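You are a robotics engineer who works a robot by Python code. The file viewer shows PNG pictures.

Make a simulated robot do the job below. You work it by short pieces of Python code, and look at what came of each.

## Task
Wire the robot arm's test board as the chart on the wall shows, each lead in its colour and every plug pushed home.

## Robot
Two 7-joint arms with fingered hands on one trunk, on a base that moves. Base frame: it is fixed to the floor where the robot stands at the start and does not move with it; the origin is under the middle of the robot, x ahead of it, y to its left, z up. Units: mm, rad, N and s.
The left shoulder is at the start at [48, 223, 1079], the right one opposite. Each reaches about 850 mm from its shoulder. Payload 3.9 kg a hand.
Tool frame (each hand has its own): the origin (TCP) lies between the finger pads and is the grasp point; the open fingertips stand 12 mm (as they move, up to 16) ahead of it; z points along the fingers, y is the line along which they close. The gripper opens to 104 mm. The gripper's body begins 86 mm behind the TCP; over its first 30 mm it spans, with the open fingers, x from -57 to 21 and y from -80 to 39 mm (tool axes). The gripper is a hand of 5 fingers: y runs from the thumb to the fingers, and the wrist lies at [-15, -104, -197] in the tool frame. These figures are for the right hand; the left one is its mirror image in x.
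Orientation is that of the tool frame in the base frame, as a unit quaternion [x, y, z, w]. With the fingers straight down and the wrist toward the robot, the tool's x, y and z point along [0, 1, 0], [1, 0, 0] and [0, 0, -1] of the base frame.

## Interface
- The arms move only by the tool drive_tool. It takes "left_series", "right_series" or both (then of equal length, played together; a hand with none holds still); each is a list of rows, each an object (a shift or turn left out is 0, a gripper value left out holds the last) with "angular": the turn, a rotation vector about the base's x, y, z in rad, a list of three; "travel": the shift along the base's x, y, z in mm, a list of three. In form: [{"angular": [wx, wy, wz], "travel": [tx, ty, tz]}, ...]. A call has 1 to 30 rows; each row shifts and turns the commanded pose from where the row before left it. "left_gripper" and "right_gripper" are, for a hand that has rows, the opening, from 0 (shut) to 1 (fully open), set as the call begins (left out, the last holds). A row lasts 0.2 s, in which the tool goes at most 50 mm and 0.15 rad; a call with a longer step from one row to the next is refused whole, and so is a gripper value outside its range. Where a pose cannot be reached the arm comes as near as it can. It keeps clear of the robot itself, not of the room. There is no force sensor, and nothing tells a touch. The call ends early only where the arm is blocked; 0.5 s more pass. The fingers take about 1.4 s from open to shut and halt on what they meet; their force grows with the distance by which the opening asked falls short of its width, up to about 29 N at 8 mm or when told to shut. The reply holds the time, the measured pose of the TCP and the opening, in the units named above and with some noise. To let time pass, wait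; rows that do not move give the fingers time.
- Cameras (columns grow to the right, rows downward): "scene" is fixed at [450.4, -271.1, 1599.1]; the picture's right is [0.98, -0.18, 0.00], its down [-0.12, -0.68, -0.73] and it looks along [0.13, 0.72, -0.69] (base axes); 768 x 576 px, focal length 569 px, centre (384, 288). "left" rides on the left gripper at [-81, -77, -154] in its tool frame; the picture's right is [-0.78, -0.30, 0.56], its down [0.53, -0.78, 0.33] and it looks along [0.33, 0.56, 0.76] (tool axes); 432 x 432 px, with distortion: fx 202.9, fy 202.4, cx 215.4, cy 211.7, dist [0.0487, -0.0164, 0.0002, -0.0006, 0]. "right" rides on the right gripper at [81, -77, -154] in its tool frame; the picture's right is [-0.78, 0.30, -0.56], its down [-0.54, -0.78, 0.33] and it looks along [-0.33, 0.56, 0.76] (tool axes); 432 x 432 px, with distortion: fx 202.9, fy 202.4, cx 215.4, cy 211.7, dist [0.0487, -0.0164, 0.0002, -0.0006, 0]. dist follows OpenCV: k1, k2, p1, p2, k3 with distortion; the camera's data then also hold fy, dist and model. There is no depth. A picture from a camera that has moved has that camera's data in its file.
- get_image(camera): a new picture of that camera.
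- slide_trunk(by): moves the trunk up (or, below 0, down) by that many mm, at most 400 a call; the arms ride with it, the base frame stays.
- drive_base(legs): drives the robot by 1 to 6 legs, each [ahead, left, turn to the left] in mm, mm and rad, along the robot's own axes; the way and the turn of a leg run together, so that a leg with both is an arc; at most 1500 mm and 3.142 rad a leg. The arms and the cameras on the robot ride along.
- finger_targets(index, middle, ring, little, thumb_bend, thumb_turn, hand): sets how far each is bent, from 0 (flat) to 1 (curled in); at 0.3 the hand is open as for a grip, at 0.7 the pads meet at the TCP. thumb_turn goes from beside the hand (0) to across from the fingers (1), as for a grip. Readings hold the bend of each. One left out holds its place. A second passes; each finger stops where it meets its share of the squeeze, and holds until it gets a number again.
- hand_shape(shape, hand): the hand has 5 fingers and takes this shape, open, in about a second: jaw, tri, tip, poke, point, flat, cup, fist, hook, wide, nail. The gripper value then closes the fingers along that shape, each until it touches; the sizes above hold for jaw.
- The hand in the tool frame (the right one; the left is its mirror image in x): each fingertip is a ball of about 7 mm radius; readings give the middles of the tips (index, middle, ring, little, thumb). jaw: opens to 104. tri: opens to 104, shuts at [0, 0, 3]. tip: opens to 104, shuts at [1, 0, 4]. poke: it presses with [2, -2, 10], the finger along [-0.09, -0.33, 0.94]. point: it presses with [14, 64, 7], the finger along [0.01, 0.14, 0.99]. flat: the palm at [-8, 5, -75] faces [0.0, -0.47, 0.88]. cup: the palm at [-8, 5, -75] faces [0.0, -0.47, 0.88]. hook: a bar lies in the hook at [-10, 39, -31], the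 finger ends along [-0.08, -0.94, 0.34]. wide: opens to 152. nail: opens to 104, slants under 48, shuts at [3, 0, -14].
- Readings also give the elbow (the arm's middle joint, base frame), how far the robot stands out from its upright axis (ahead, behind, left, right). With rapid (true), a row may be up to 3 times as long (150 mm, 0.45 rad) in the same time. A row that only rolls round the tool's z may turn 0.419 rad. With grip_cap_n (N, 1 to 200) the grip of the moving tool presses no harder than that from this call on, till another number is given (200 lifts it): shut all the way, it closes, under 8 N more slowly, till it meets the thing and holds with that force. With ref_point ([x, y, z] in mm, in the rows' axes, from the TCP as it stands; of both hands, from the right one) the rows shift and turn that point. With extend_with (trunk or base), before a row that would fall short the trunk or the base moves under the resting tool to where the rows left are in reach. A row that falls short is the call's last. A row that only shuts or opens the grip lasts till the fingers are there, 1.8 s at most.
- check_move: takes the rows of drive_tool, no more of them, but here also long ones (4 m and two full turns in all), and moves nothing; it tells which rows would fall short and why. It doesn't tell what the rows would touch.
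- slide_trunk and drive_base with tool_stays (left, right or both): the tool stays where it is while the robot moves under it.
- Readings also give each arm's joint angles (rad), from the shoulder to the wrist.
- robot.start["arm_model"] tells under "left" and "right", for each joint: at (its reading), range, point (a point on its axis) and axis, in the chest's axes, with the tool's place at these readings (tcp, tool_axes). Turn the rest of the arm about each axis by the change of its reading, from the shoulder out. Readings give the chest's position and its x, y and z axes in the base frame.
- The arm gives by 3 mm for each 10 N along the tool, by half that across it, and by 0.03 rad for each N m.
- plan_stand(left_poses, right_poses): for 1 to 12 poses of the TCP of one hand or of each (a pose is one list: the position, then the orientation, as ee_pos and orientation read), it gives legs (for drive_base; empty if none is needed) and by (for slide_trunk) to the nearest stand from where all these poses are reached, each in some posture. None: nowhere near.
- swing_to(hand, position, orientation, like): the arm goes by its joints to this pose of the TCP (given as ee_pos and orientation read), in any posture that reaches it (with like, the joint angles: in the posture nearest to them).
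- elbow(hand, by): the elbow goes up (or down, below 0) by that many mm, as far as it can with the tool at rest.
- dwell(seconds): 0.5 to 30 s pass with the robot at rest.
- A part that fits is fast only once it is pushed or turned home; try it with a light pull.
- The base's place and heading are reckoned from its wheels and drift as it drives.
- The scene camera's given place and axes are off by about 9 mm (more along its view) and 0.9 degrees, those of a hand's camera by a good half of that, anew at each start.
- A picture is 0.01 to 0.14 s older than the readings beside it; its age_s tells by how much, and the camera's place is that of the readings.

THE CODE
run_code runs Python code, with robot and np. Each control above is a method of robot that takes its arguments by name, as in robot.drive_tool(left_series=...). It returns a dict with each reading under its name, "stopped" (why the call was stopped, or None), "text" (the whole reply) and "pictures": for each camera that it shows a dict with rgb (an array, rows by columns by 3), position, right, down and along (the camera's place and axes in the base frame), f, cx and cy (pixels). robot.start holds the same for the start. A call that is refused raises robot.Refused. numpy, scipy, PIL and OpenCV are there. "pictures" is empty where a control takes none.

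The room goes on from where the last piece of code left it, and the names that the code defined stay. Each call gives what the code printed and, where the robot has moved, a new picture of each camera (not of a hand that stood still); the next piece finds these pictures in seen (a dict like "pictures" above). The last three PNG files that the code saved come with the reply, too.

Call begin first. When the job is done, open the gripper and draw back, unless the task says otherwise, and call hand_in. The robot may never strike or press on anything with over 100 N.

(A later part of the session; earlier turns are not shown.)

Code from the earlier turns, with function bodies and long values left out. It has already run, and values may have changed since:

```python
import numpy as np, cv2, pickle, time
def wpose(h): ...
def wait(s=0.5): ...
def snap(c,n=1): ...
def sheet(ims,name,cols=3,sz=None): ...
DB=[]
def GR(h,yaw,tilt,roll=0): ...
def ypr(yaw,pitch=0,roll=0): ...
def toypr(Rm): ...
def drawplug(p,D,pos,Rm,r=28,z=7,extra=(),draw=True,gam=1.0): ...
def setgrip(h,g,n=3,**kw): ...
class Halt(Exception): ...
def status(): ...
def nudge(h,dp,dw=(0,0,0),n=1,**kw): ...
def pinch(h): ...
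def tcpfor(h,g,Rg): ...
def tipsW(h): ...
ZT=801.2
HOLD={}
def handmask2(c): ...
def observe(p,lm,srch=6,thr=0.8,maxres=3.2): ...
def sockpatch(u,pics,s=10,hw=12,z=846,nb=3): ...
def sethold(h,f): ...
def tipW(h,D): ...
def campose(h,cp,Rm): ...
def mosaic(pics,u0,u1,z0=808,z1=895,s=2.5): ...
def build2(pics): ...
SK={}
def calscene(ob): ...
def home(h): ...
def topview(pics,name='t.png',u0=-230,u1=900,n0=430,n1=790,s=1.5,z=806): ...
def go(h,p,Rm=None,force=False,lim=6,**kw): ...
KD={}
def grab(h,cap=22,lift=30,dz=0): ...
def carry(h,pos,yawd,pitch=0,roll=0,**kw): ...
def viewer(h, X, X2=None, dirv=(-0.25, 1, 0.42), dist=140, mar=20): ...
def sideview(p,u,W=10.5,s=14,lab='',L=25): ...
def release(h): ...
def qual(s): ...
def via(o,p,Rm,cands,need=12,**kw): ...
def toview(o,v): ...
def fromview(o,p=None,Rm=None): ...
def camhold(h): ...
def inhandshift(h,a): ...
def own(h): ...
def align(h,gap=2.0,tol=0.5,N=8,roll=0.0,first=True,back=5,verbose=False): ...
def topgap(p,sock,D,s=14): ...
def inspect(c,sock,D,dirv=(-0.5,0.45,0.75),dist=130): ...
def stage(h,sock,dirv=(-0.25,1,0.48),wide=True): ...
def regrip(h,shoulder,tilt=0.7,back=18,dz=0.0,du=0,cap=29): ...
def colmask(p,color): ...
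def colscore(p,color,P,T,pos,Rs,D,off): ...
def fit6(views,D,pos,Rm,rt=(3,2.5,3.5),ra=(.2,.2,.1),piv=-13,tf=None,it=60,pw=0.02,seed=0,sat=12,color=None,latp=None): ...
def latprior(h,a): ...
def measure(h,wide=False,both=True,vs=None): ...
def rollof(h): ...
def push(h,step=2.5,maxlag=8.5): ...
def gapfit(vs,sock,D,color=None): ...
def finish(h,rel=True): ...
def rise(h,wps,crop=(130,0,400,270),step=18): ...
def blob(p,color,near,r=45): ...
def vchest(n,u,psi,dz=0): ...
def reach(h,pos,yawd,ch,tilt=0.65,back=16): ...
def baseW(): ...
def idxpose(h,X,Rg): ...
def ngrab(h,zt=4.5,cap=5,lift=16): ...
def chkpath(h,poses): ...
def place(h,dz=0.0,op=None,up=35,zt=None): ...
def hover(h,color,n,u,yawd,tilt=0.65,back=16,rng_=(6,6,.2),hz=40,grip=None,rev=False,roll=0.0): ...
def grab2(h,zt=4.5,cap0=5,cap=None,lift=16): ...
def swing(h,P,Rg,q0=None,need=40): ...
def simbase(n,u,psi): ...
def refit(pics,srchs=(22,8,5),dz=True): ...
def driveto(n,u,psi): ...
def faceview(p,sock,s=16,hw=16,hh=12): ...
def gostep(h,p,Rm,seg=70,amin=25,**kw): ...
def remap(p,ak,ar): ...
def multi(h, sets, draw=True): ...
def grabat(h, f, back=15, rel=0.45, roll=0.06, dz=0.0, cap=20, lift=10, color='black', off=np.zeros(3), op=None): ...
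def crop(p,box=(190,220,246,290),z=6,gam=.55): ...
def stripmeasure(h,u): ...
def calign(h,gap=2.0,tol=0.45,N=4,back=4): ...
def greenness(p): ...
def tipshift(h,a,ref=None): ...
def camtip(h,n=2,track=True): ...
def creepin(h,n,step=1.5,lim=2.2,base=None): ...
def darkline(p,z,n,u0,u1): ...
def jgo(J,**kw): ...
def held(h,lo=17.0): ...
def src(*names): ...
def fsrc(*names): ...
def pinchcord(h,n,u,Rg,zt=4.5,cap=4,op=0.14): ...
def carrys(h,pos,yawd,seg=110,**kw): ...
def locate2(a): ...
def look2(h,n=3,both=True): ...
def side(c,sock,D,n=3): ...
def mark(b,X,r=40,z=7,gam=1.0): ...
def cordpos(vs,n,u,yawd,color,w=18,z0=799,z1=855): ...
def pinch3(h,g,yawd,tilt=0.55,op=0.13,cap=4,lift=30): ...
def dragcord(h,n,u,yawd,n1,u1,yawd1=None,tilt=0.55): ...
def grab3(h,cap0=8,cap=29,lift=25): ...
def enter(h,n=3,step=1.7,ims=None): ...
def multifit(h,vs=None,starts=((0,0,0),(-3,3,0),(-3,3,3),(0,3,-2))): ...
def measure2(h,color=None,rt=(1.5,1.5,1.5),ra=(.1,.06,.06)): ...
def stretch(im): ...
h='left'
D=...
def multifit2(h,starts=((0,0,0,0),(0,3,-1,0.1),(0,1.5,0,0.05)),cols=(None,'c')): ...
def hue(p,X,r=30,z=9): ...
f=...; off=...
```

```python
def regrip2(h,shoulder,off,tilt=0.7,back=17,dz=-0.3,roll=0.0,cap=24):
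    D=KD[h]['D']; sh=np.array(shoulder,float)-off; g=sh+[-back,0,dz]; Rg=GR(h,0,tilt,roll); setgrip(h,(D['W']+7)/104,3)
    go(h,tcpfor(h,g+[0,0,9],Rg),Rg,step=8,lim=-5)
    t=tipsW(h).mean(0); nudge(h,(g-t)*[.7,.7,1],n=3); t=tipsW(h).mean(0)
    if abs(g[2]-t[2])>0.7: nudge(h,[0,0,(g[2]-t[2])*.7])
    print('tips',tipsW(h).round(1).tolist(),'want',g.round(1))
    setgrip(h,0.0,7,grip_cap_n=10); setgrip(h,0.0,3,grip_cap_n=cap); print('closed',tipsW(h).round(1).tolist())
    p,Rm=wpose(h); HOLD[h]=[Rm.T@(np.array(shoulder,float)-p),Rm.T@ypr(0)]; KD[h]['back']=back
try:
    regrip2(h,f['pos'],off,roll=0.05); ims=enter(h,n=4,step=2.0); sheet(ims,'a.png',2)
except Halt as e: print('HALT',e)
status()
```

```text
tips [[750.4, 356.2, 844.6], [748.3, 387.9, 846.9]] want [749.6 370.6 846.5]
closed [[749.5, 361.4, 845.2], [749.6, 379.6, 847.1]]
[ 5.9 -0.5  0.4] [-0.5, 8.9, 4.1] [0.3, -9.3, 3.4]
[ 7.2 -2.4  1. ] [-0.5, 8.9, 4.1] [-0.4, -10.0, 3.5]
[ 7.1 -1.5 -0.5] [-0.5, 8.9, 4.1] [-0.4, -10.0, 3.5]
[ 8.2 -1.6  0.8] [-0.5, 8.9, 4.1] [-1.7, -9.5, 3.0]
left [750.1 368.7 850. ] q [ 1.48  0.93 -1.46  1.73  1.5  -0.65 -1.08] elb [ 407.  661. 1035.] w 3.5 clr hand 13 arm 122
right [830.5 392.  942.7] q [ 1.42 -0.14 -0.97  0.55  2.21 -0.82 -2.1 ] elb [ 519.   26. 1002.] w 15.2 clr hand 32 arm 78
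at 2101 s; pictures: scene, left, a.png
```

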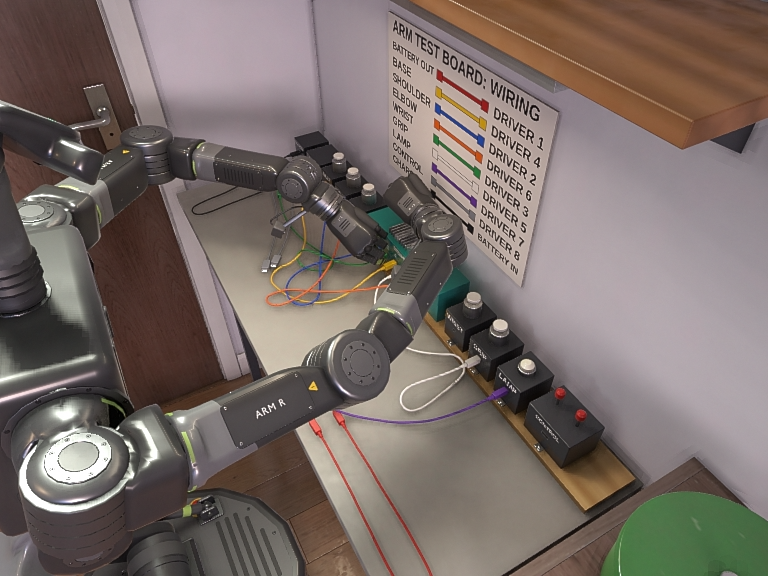

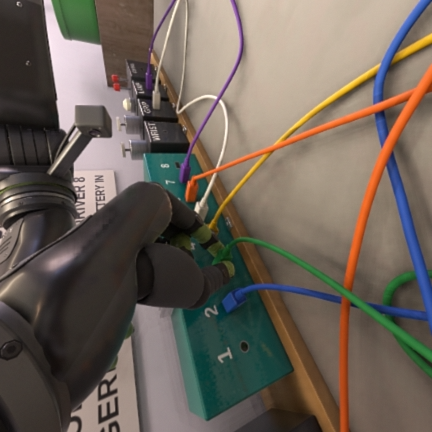

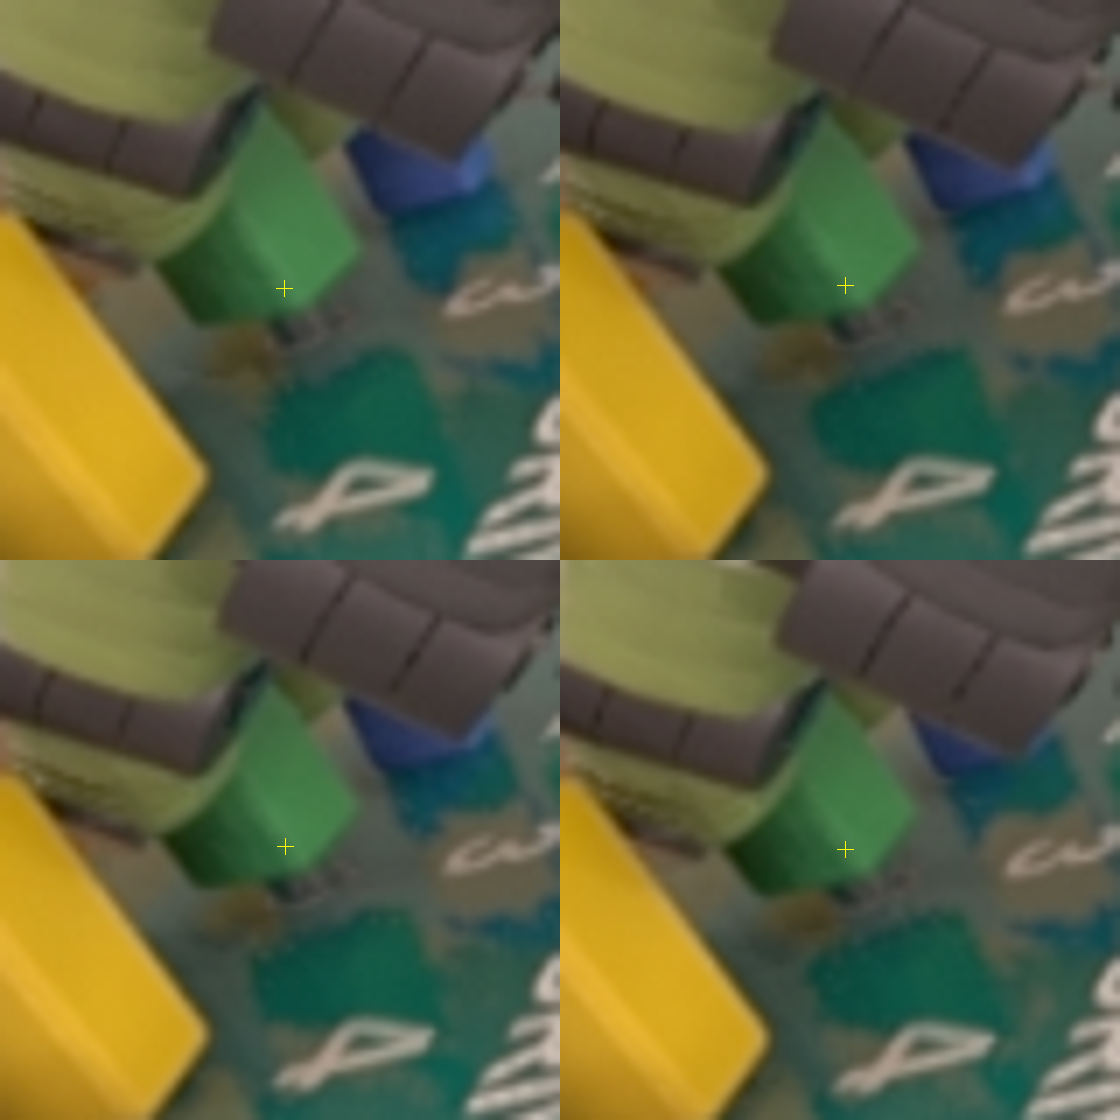

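```python
try:
    nudge(h,[0.5,1.5,0],grip_cap_n=29); ims=enter(h,n=2,step=1.8); sheet(ims,'a.png',2)
except Halt as e: print('HALT',e)
status()
```

```text
[11.9 -1.9  0.1] [-1.2, 8.2, 4.0] [-0.3, -10.3, 3.6]
[12.9  0.1  1.2] [-1.2, 8.2, 4.0] [-0.6, -10.4, 3.5]
left [754.7 370.5 850.4] q [ 1.48  0.93 -1.45  1.71  1.52 -0.66 -1.1 ] elb [ 410.  660. 1035.] w 3.4 clr hand 9 arm 123
right [828.7 391.2 942.8] q [ 1.42 -0.14 -0.97  0.55  2.21 -0.82 -2.1 ] elb [ 519.   27. 1001.] w 15.2 clr hand 32 arm 77
at 2104 s; pictures: scene, left, a.png
```

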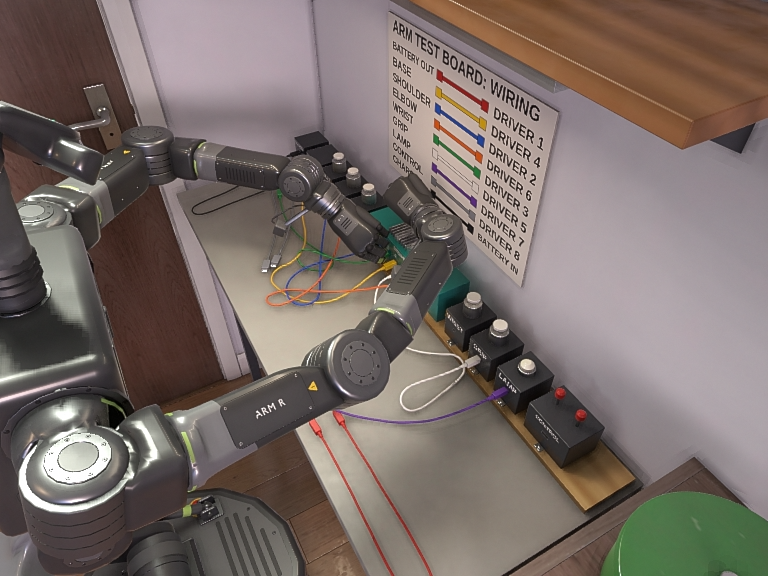

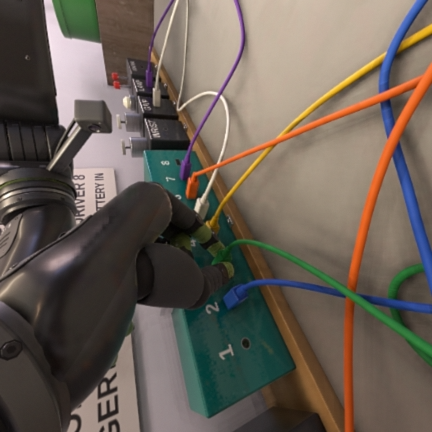

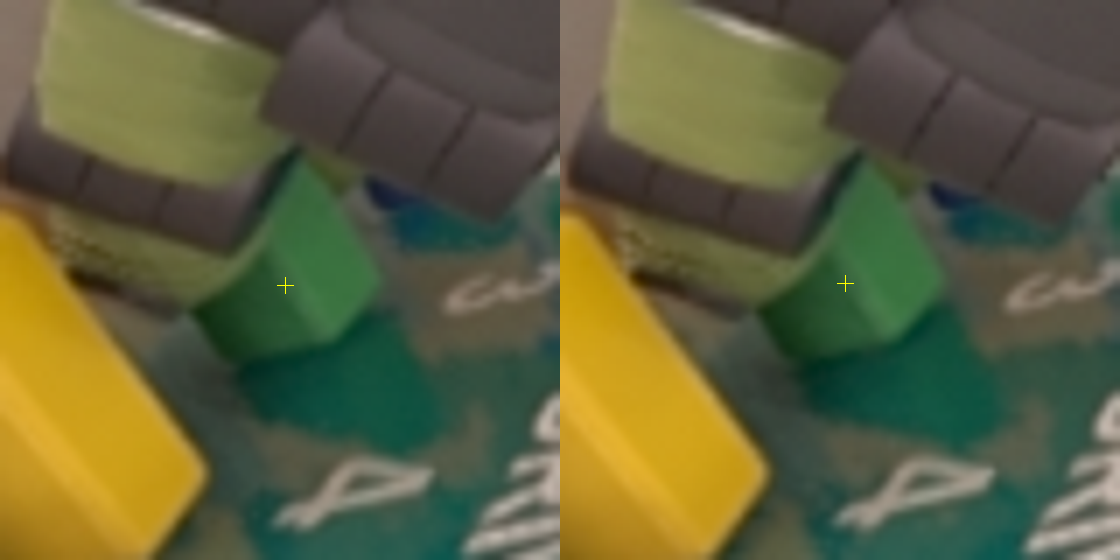

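```python
try:
    nudge(h,[1.0,0,0]); KD[h]['lag']=6.5; release(h); im=side('right','d3',D); b=DB[-1]; gapfit([b],'d3',D,'green'); sheet([im,mark(b,SK['d3']-[5,0,0],gam=.6)],'a.png',2)
    fromview('right'); gostep('left',np.array([590,620,940.]),GR('left',np.radians(25),0.45),seg=110); wait(0.6)
    pl=snap('left',3); locate2(pl); topview([pl],'t.png',u0=330,u1=830,n0=430,n1=790,s=3.2,z=805)
except Halt as e: print('HALT',e)
status()
```

```text
d3 gap 0.1 [-3.9  3.6 -1.7] 0.6
left clear [69, 51, 56]
left [589.4 622.  940.8] q [ 1.57  1.69 -1.28  1.93  1.94 -1.   -1.11] elb [ 188.  738. 1082.] w 19.5 clr hand 143 arm 56
right [ 599.5  -30.3 1013.1] q [ 2.54  1.23 -2.06  2.24  1.67 -0.9  -0.33] elb [ 299. -337. 1161.] w 15.2 clr hand 177 arm 239
at 2118 s; pictures: scene, right, left, a.png, t.png
```

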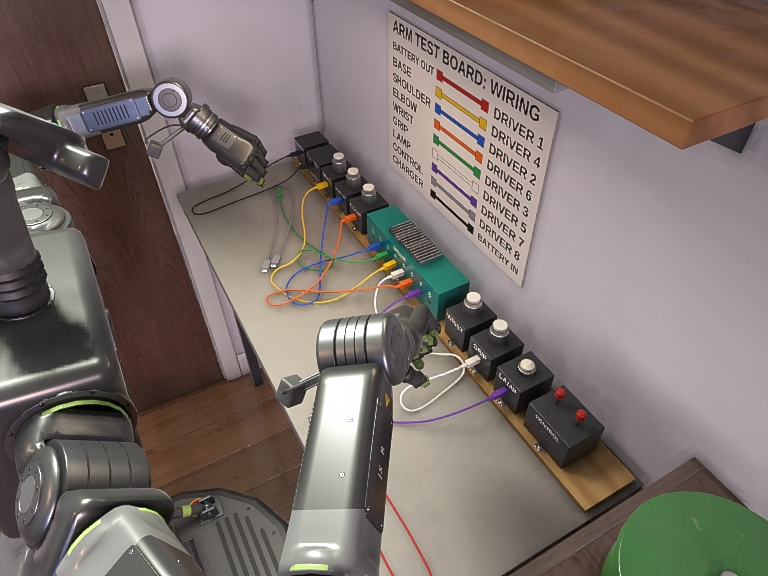

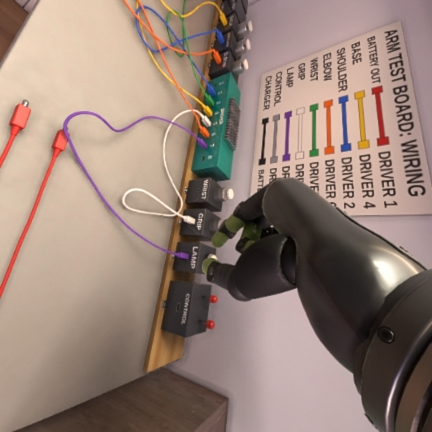

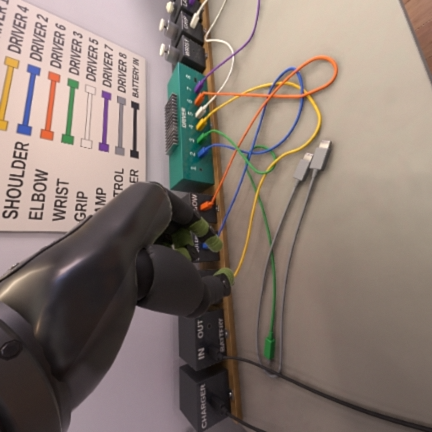

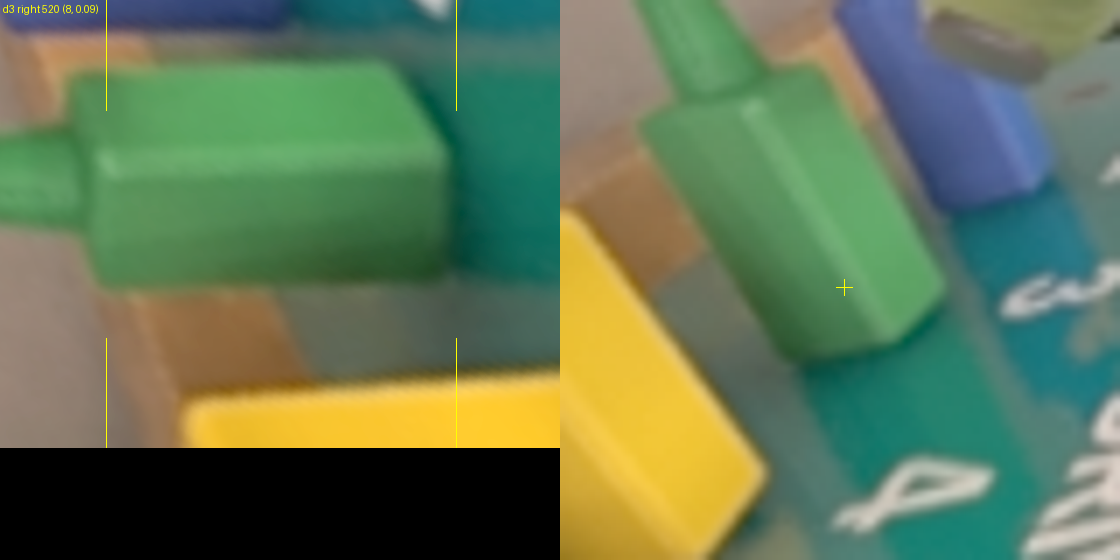

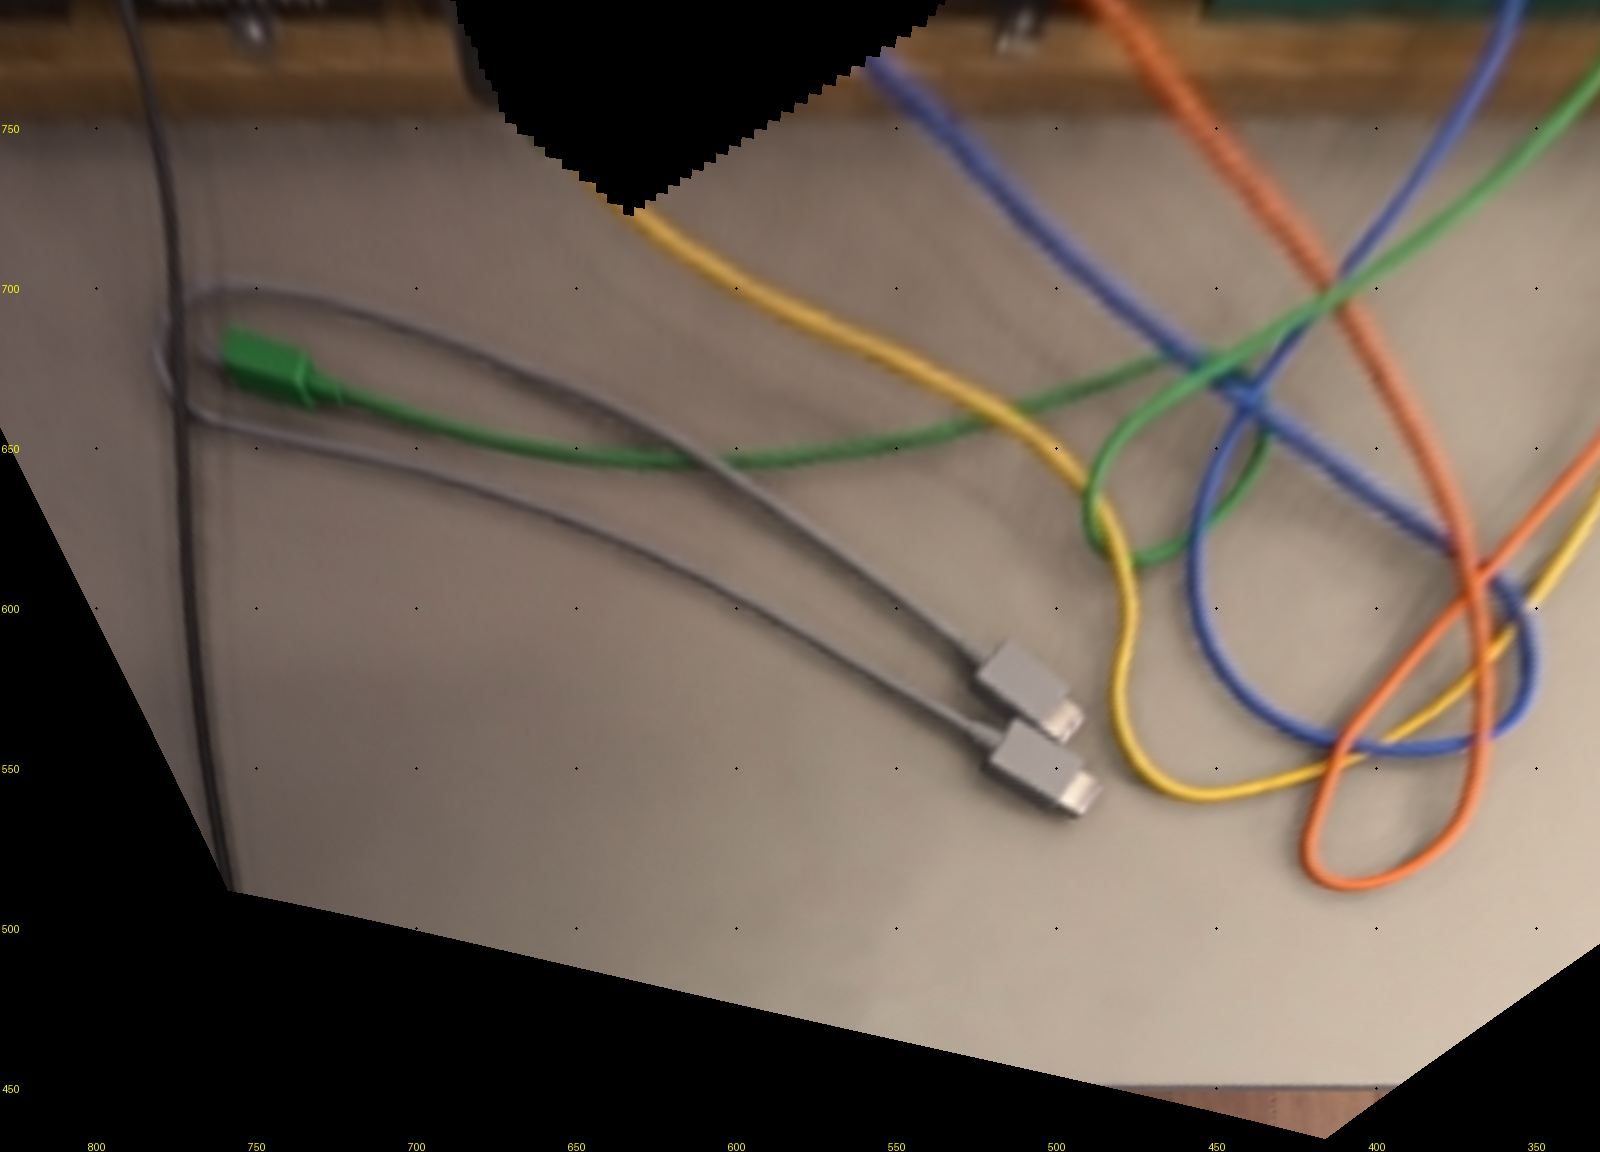

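```python
def sweep(h,pts,yawd,tilt=0.35,zt=6.3,step=7):
    Rg=GR(h,np.radians(yawd),tilt,0.0); setgrip(h,0.0,6,grip_cap_n=3); n,u=pts[0]
    print(chkpath(h,[(tcpfor(h,[n,u,ZT+45],Rg),Rg)]+[(tcpfor(h,[a,b,ZT+7],Rg),Rg) for a,b in pts]))
    gostep(h,tcpfor(h,[n,u,ZT+45],Rg),Rg,seg=100); go(h,tcpfor(h,[n,u,ZT+14],Rg),Rg,step=12,lim=0); t=tipsW(h); m=t.mean(0)
    nudge(h,[(n-m[0])*.7,(u-m[1])*.7,ZT+zt-t[:,2].min()],n=3); print(tipsW(h).round(1).tolist())
    for a,b in pts[1:]:
        m=tipsW(h).mean(0); nudge(h,[a-m[0],b-m[1],0],n=max(2,int(np.hypot(a-m[0],b-m[1])/step))); print(tipsW(h).round(1).tolist())
    nudge(h,[0,0,40],n=4)
h='left'
try:
    sweep(h,[(621,603),(515,640)],-55)
    gostep('left',np.array([570,620,930.]),GR('left',np.radians(-10),0.4),seg=110); wait(0.6)
    pl=snap('left',3); locate2(pl); topview([pl],'t.png',u0=330,u1=830,n0=430,n1=790,s=3.2,z=805)
except Halt as e: print('HALT',e)
status()
```

```text
every row is in reach
left clear [50, 48, 52, 62, 54, 40]
[[617.4, 600.9, 808.3], [626.9, 604.1, 809.9]]
[[510.8, 637.3, 808.3], [520.2, 640.9, 808.8]]
left clear [49, 48, 48, 48]
left [568.5 620.2 930.8] q [ 1.5   1.56 -1.23  1.64  2.27 -1.42 -1.81] elb [ 227.  736. 1079.] w 0.0 clr hand 108 arm 48
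right [ 598.9  -30.4 1014.3] q [ 2.53  1.22 -2.06  2.24  1.67 -0.89 -0.33] elb [ 301. -338. 1162.] w 15.2 clr hand 178 arm 240
at 2141 s; pictures: scene, left, t.png
```

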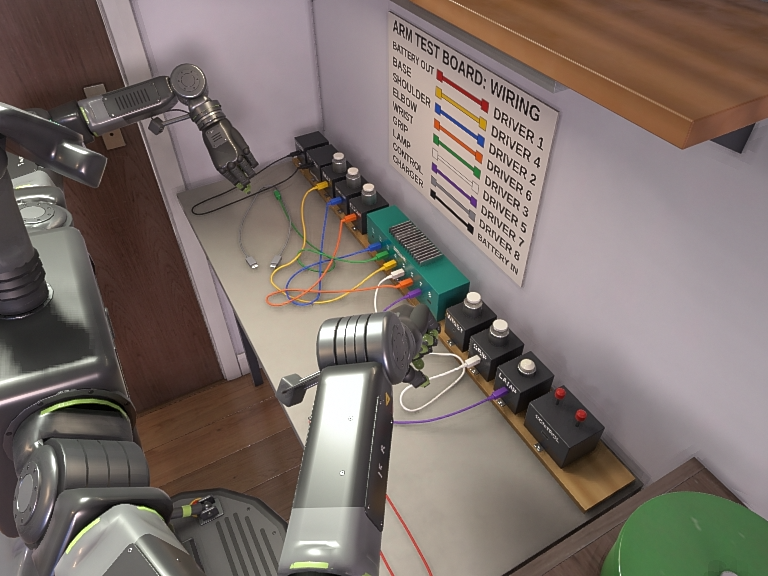

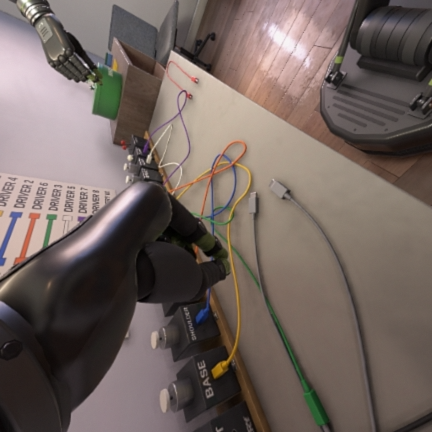

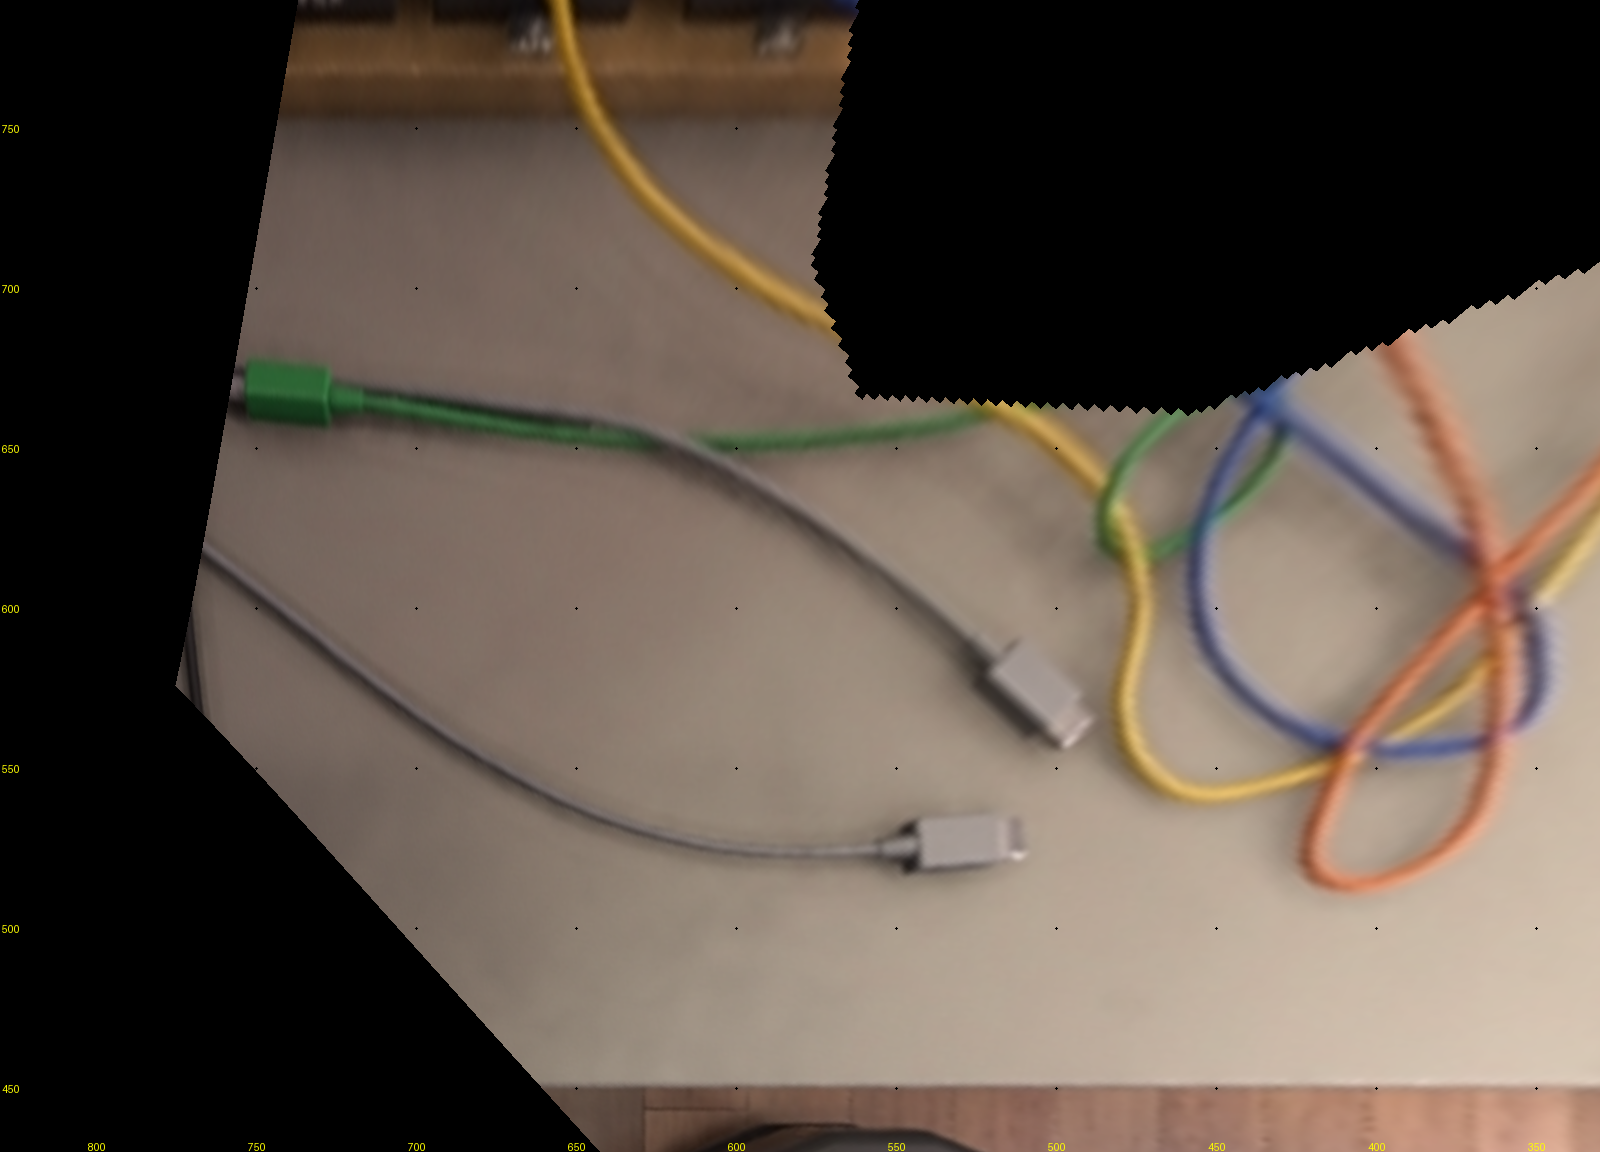

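```python
try:
    setgrip(h,0.2,3)
    gostep('left',np.array([660,750,890.]),GR('left',np.radians(70),0.45),seg=80); wait(0.6)
    pl=snap('left',3); locate2(pl); topview([pl],'t.png',u0=580,u1=850,n0=560,n1=740,s=6,z=805)
except Halt as e: print('HALT',e)
status()
```

```text
left clear [49, 50, 51, 50, 48, 47]
left [658.4 749.2 891.1] q [ 1.35  1.54 -1.21  1.68  1.28 -0.85 -0.27] elb [ 231.  735. 1074.] w 20.8 clr hand 81 arm 47
right [ 599.   -30.3 1014.2] q [ 2.53  1.22 -2.06  2.24  1.67 -0.89 -0.33] elb [ 301. -338. 1162.] w 15.2 clr hand 178 arm 240
at 2150 s; pictures: scene, left, t.png
```

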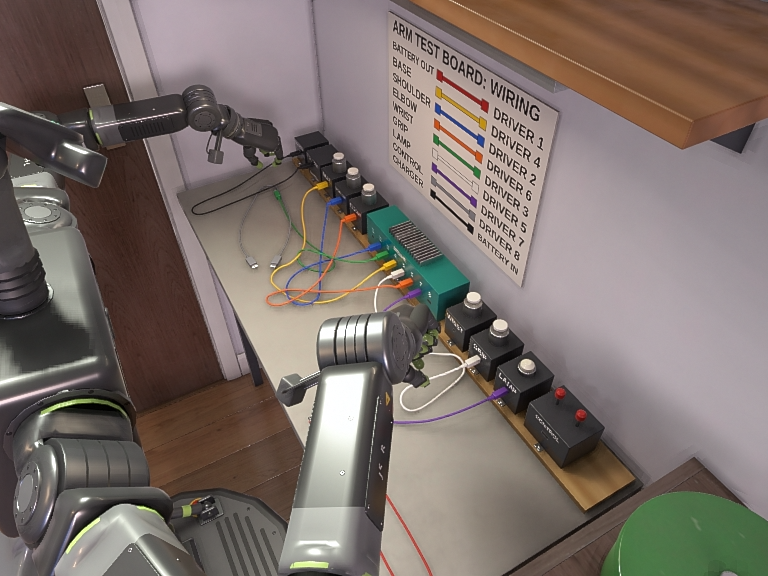

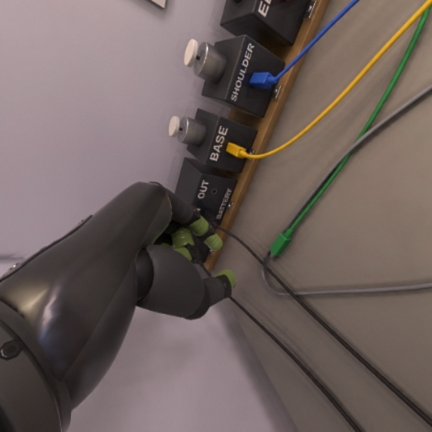

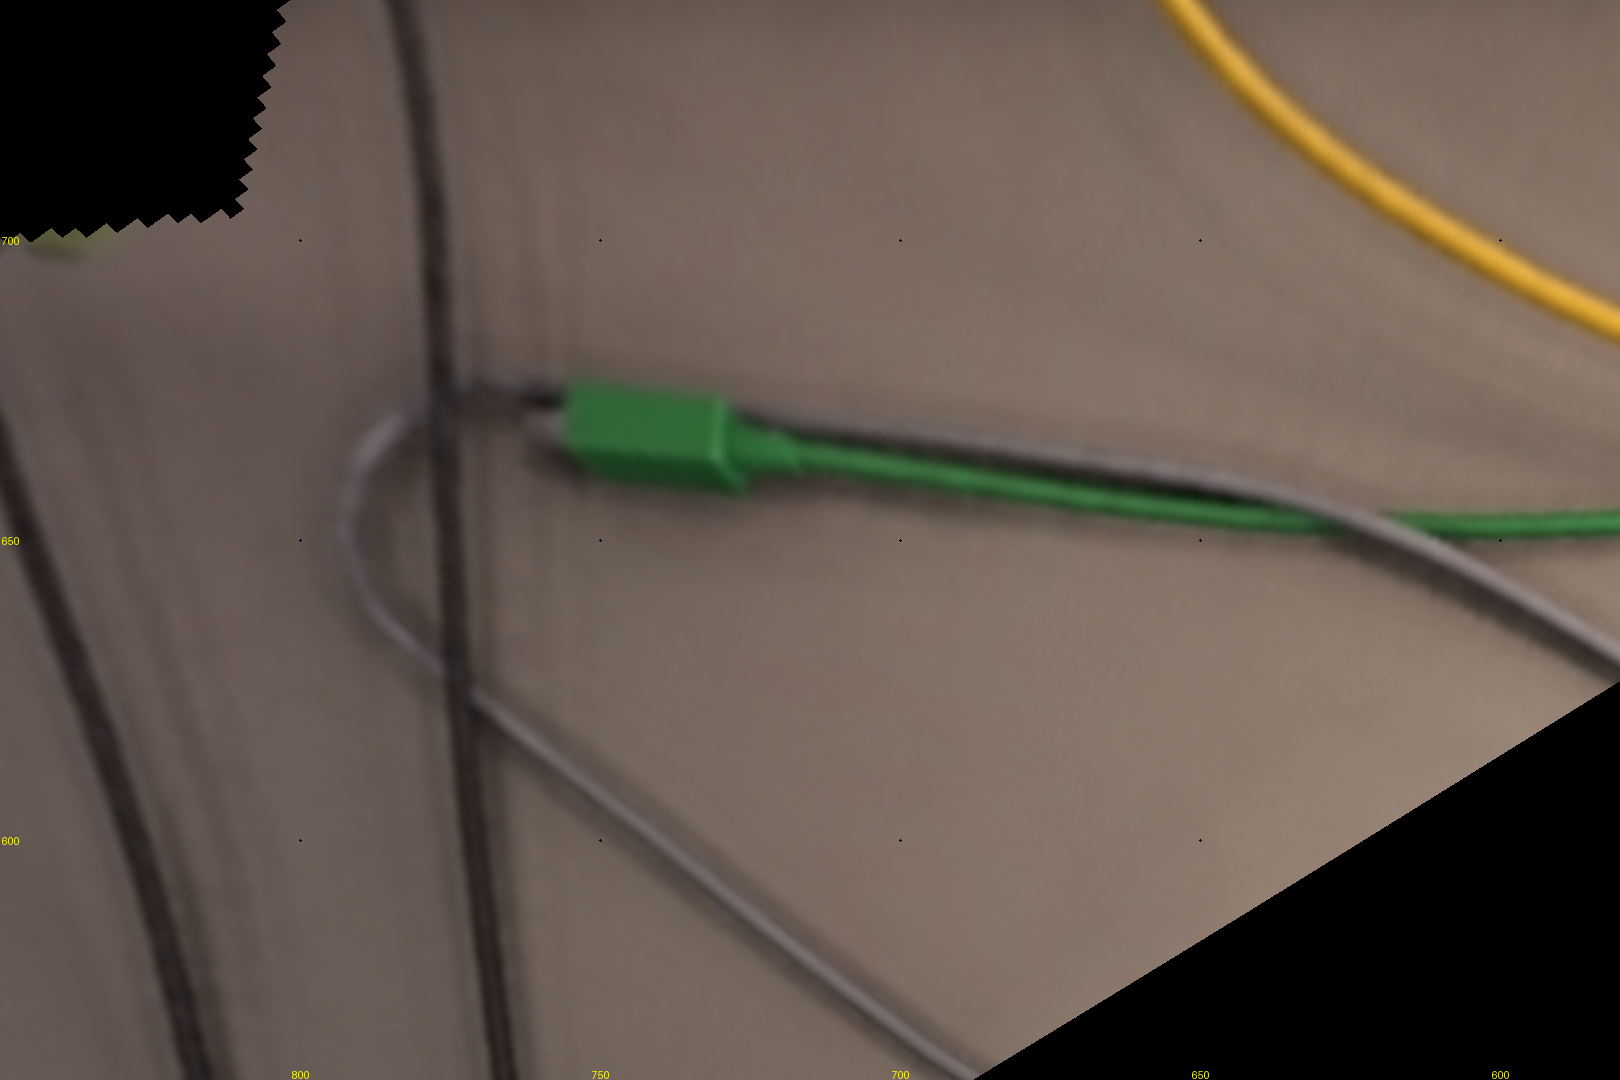

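```python
try:
    Rg=GR(h,np.radians(-87),0.6); g=np.array([528,520,ZT+7])+ypr(np.radians(-87))@[-14,0,0]; P=tcpfor(h,g,Rg)
    gostep('left',np.array([590,580,930.]),GR('left',np.radians(0),0.5),seg=90)
    print(chkpath(h,[(P+[0,0,95],Rg),(P,Rg)]))
    gostep(h,P+[0,0,95],Rg,seg=80)
    im=hover(h,'grey',528,520,-87,tilt=0.6,back=14,roll=-0.04); sheet([im],'a.png')
except Halt as e: print('HALT',e)
status()
```

```text
left clear [48, 52, 53, 52, 49]
every row is in reach
left clear [48, 48, 50, 53, 59, 65, 72]
seen [529.4 523.3 804.9] -85.1 score 0.27
left [526.4 534.7 851.3] q [ 1.59  1.2  -1.61  1.49  2.28 -1.92 -2.91] elb [ 338.  707. 1065.] w 24.1 clr hand 52 arm 75
right [ 599.9  -29.8 1014.2] q [ 2.52  1.22 -2.07  2.24  1.66 -0.89 -0.33] elb [ 300. -340. 1163.] w 15.2 clr hand 176 arm 237
at 2164 s; pictures: scene, left, a.png
```

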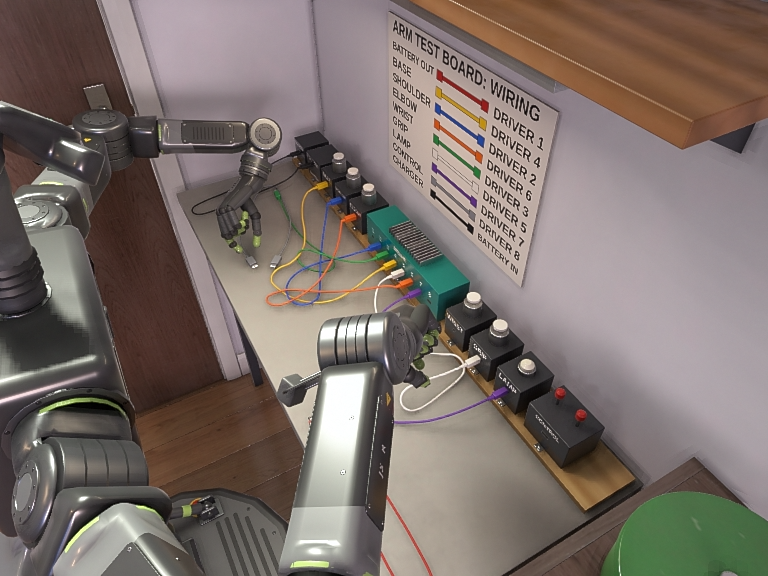

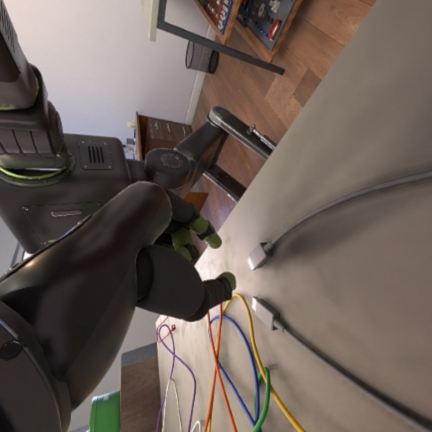

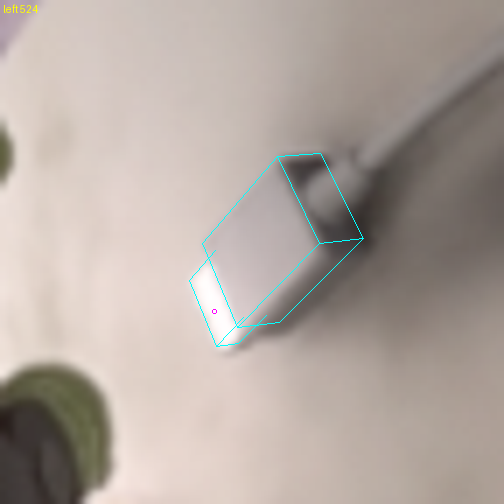

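```python
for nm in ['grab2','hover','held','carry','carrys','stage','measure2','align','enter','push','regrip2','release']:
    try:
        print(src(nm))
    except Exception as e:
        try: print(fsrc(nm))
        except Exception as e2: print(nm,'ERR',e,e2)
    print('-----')
status()
```

```text
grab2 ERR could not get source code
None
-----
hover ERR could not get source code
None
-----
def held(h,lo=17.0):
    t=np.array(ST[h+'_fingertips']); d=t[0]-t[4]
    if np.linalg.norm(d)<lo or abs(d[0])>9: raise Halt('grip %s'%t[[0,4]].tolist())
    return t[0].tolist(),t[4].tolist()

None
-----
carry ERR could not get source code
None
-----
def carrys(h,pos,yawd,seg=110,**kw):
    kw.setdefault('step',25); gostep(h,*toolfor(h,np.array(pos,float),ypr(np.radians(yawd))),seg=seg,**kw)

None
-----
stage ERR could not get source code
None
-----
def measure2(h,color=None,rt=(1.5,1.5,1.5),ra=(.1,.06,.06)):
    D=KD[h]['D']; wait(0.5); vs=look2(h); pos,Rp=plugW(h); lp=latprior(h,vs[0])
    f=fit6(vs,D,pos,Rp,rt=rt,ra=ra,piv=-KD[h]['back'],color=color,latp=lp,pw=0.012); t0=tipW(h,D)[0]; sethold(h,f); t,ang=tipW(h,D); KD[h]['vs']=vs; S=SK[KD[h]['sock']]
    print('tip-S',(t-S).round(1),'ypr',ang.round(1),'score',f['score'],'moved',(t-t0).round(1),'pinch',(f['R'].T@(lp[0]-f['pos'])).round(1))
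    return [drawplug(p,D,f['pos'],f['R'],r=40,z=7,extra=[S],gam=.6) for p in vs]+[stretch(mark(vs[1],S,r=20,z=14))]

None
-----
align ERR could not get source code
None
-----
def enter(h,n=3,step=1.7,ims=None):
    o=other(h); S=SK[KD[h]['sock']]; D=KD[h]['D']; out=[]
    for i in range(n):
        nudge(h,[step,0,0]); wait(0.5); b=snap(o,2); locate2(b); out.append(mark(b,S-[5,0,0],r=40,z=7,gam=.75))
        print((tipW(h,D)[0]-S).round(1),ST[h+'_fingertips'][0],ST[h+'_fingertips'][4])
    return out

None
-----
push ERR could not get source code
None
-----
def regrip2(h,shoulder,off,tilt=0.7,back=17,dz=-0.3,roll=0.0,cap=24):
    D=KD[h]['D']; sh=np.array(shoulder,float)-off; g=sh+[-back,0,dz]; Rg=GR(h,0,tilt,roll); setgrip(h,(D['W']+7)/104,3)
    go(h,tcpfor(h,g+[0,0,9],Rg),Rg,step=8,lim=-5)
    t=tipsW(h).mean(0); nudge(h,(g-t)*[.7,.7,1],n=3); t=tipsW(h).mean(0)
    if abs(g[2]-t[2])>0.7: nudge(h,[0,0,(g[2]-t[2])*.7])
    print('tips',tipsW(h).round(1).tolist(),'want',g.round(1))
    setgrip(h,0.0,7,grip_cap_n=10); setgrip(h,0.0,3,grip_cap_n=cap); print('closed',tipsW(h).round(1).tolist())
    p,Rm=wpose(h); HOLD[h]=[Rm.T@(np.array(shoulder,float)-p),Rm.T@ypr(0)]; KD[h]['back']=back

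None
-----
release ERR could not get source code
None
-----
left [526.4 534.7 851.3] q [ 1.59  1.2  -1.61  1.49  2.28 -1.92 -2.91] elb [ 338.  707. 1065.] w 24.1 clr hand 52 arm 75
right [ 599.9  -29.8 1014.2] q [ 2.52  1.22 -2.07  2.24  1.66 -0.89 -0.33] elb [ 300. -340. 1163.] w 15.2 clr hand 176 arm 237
at 2164 s; pictures: none, as the robot has not moved
```

```python
for nm in ['grab2','hover','carry','stage','align','push','release','multifit2','look2','viewer','toview','side','gapfit','place','grabat','sweep']:
    try: fsrc(nm)
    except Exception as e2: print(nm,'ERR',e2)
    print('-----')
```

```text
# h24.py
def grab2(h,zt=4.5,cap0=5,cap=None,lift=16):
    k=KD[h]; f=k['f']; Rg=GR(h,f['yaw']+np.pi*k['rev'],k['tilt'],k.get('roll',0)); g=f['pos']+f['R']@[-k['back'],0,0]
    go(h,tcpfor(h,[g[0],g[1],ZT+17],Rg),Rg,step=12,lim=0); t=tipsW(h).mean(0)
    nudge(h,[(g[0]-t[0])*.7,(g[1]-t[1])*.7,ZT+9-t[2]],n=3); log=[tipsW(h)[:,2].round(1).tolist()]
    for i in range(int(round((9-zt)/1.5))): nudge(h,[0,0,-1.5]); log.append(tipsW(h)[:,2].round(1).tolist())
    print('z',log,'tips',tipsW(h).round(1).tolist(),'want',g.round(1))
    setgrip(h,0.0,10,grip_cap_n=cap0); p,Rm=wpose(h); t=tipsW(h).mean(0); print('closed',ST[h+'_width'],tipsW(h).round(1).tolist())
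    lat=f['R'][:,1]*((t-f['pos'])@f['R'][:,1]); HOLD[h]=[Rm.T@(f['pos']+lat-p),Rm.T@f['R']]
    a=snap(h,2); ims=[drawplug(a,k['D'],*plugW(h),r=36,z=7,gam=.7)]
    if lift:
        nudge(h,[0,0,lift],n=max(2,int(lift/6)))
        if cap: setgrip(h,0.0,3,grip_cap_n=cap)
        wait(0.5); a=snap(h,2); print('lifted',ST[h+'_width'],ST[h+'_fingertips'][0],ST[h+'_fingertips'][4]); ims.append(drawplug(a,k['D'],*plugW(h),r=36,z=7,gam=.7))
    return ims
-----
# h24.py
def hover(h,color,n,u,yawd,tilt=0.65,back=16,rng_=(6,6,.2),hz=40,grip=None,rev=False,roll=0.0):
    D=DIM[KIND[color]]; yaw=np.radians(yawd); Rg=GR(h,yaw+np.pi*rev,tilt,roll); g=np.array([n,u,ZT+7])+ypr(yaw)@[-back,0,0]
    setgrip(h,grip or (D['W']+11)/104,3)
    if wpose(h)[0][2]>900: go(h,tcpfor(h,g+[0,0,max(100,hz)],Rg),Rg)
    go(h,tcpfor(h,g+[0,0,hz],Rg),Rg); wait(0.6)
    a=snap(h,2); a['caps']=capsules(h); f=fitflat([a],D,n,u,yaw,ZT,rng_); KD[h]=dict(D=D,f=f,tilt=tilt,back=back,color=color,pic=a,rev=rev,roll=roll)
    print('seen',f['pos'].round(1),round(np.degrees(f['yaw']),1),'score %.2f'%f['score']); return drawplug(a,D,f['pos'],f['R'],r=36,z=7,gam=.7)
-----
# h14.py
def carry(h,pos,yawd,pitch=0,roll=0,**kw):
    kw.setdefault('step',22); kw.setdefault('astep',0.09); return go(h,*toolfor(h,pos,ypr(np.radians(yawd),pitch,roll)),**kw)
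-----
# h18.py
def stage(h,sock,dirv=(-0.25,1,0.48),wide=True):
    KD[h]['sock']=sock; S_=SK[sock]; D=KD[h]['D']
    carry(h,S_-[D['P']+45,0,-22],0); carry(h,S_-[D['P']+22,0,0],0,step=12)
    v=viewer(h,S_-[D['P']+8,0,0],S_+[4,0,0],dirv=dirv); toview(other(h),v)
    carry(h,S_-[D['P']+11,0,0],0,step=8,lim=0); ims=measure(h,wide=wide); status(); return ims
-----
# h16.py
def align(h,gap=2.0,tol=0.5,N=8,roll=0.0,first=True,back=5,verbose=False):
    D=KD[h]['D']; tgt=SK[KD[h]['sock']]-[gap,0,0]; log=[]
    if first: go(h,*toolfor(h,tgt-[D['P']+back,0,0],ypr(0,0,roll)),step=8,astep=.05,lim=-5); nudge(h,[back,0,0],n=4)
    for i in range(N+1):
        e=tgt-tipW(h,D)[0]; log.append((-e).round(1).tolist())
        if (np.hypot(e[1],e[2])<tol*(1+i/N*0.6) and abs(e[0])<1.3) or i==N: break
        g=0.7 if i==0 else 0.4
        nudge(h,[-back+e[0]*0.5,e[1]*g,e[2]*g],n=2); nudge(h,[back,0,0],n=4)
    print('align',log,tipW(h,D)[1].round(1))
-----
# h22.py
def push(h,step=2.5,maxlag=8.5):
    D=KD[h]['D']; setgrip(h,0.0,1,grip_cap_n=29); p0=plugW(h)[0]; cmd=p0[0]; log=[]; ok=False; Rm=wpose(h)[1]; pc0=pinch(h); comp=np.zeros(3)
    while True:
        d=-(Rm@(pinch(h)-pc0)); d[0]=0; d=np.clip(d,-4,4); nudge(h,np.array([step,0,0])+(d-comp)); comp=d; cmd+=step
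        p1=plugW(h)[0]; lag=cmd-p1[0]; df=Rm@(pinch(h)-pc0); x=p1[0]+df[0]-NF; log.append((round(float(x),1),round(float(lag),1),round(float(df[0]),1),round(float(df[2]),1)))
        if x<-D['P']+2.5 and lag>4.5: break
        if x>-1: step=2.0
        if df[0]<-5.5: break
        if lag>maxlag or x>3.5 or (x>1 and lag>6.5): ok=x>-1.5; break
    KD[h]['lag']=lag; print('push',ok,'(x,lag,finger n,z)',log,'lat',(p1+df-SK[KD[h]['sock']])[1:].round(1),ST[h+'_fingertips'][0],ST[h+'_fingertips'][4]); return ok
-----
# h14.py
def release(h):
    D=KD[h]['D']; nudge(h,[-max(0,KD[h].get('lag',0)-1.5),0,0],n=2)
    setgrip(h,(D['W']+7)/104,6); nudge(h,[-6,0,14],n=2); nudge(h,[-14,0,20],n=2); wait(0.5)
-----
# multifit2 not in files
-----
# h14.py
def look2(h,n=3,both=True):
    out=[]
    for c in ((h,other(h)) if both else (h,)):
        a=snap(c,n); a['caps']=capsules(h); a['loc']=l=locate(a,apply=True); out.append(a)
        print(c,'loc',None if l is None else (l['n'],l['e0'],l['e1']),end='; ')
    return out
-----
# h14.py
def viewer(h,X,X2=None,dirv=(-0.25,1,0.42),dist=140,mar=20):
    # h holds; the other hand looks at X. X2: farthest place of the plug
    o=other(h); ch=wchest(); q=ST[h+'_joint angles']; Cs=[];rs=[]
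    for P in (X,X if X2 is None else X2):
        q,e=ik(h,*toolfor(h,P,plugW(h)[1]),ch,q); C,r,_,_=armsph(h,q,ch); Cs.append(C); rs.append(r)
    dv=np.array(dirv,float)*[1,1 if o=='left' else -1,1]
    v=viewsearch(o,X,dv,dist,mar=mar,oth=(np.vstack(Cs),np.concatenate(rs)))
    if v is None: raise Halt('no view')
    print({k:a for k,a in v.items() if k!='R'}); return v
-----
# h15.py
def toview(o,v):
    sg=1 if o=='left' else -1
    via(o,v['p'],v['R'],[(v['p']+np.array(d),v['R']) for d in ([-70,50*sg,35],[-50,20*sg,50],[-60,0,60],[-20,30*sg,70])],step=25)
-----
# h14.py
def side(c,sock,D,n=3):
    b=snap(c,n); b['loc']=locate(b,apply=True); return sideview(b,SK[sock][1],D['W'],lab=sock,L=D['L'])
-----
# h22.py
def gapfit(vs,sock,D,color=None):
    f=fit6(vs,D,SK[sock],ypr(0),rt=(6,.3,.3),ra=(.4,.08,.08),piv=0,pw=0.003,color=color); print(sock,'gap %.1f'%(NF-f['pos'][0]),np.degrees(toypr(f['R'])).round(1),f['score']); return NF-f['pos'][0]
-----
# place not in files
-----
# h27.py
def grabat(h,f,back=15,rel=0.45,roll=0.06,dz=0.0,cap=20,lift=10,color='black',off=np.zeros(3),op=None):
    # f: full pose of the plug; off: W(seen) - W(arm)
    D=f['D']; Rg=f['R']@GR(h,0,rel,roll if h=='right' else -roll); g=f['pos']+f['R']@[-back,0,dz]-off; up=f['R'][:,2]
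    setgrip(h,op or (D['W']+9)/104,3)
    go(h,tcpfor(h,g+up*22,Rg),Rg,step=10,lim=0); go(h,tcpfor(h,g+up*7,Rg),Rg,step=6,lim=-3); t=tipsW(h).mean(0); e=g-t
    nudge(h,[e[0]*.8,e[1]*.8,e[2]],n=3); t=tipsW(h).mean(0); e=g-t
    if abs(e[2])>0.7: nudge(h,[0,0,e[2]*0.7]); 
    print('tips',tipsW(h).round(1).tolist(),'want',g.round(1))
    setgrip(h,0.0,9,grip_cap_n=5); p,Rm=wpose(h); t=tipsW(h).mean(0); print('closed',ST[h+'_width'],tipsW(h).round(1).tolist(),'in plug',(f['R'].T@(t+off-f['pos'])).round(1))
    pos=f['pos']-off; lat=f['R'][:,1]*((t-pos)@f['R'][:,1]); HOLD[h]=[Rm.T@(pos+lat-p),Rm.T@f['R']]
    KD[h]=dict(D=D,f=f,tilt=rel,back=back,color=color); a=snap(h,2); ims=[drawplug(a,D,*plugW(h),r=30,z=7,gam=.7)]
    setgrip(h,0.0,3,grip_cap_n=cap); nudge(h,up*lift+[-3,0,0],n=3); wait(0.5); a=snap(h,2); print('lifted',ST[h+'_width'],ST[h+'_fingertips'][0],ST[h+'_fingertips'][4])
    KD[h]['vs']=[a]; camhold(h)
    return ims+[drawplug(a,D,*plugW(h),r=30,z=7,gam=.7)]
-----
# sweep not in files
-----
at 2164 s; pictures: none, as the robot has not moved
```

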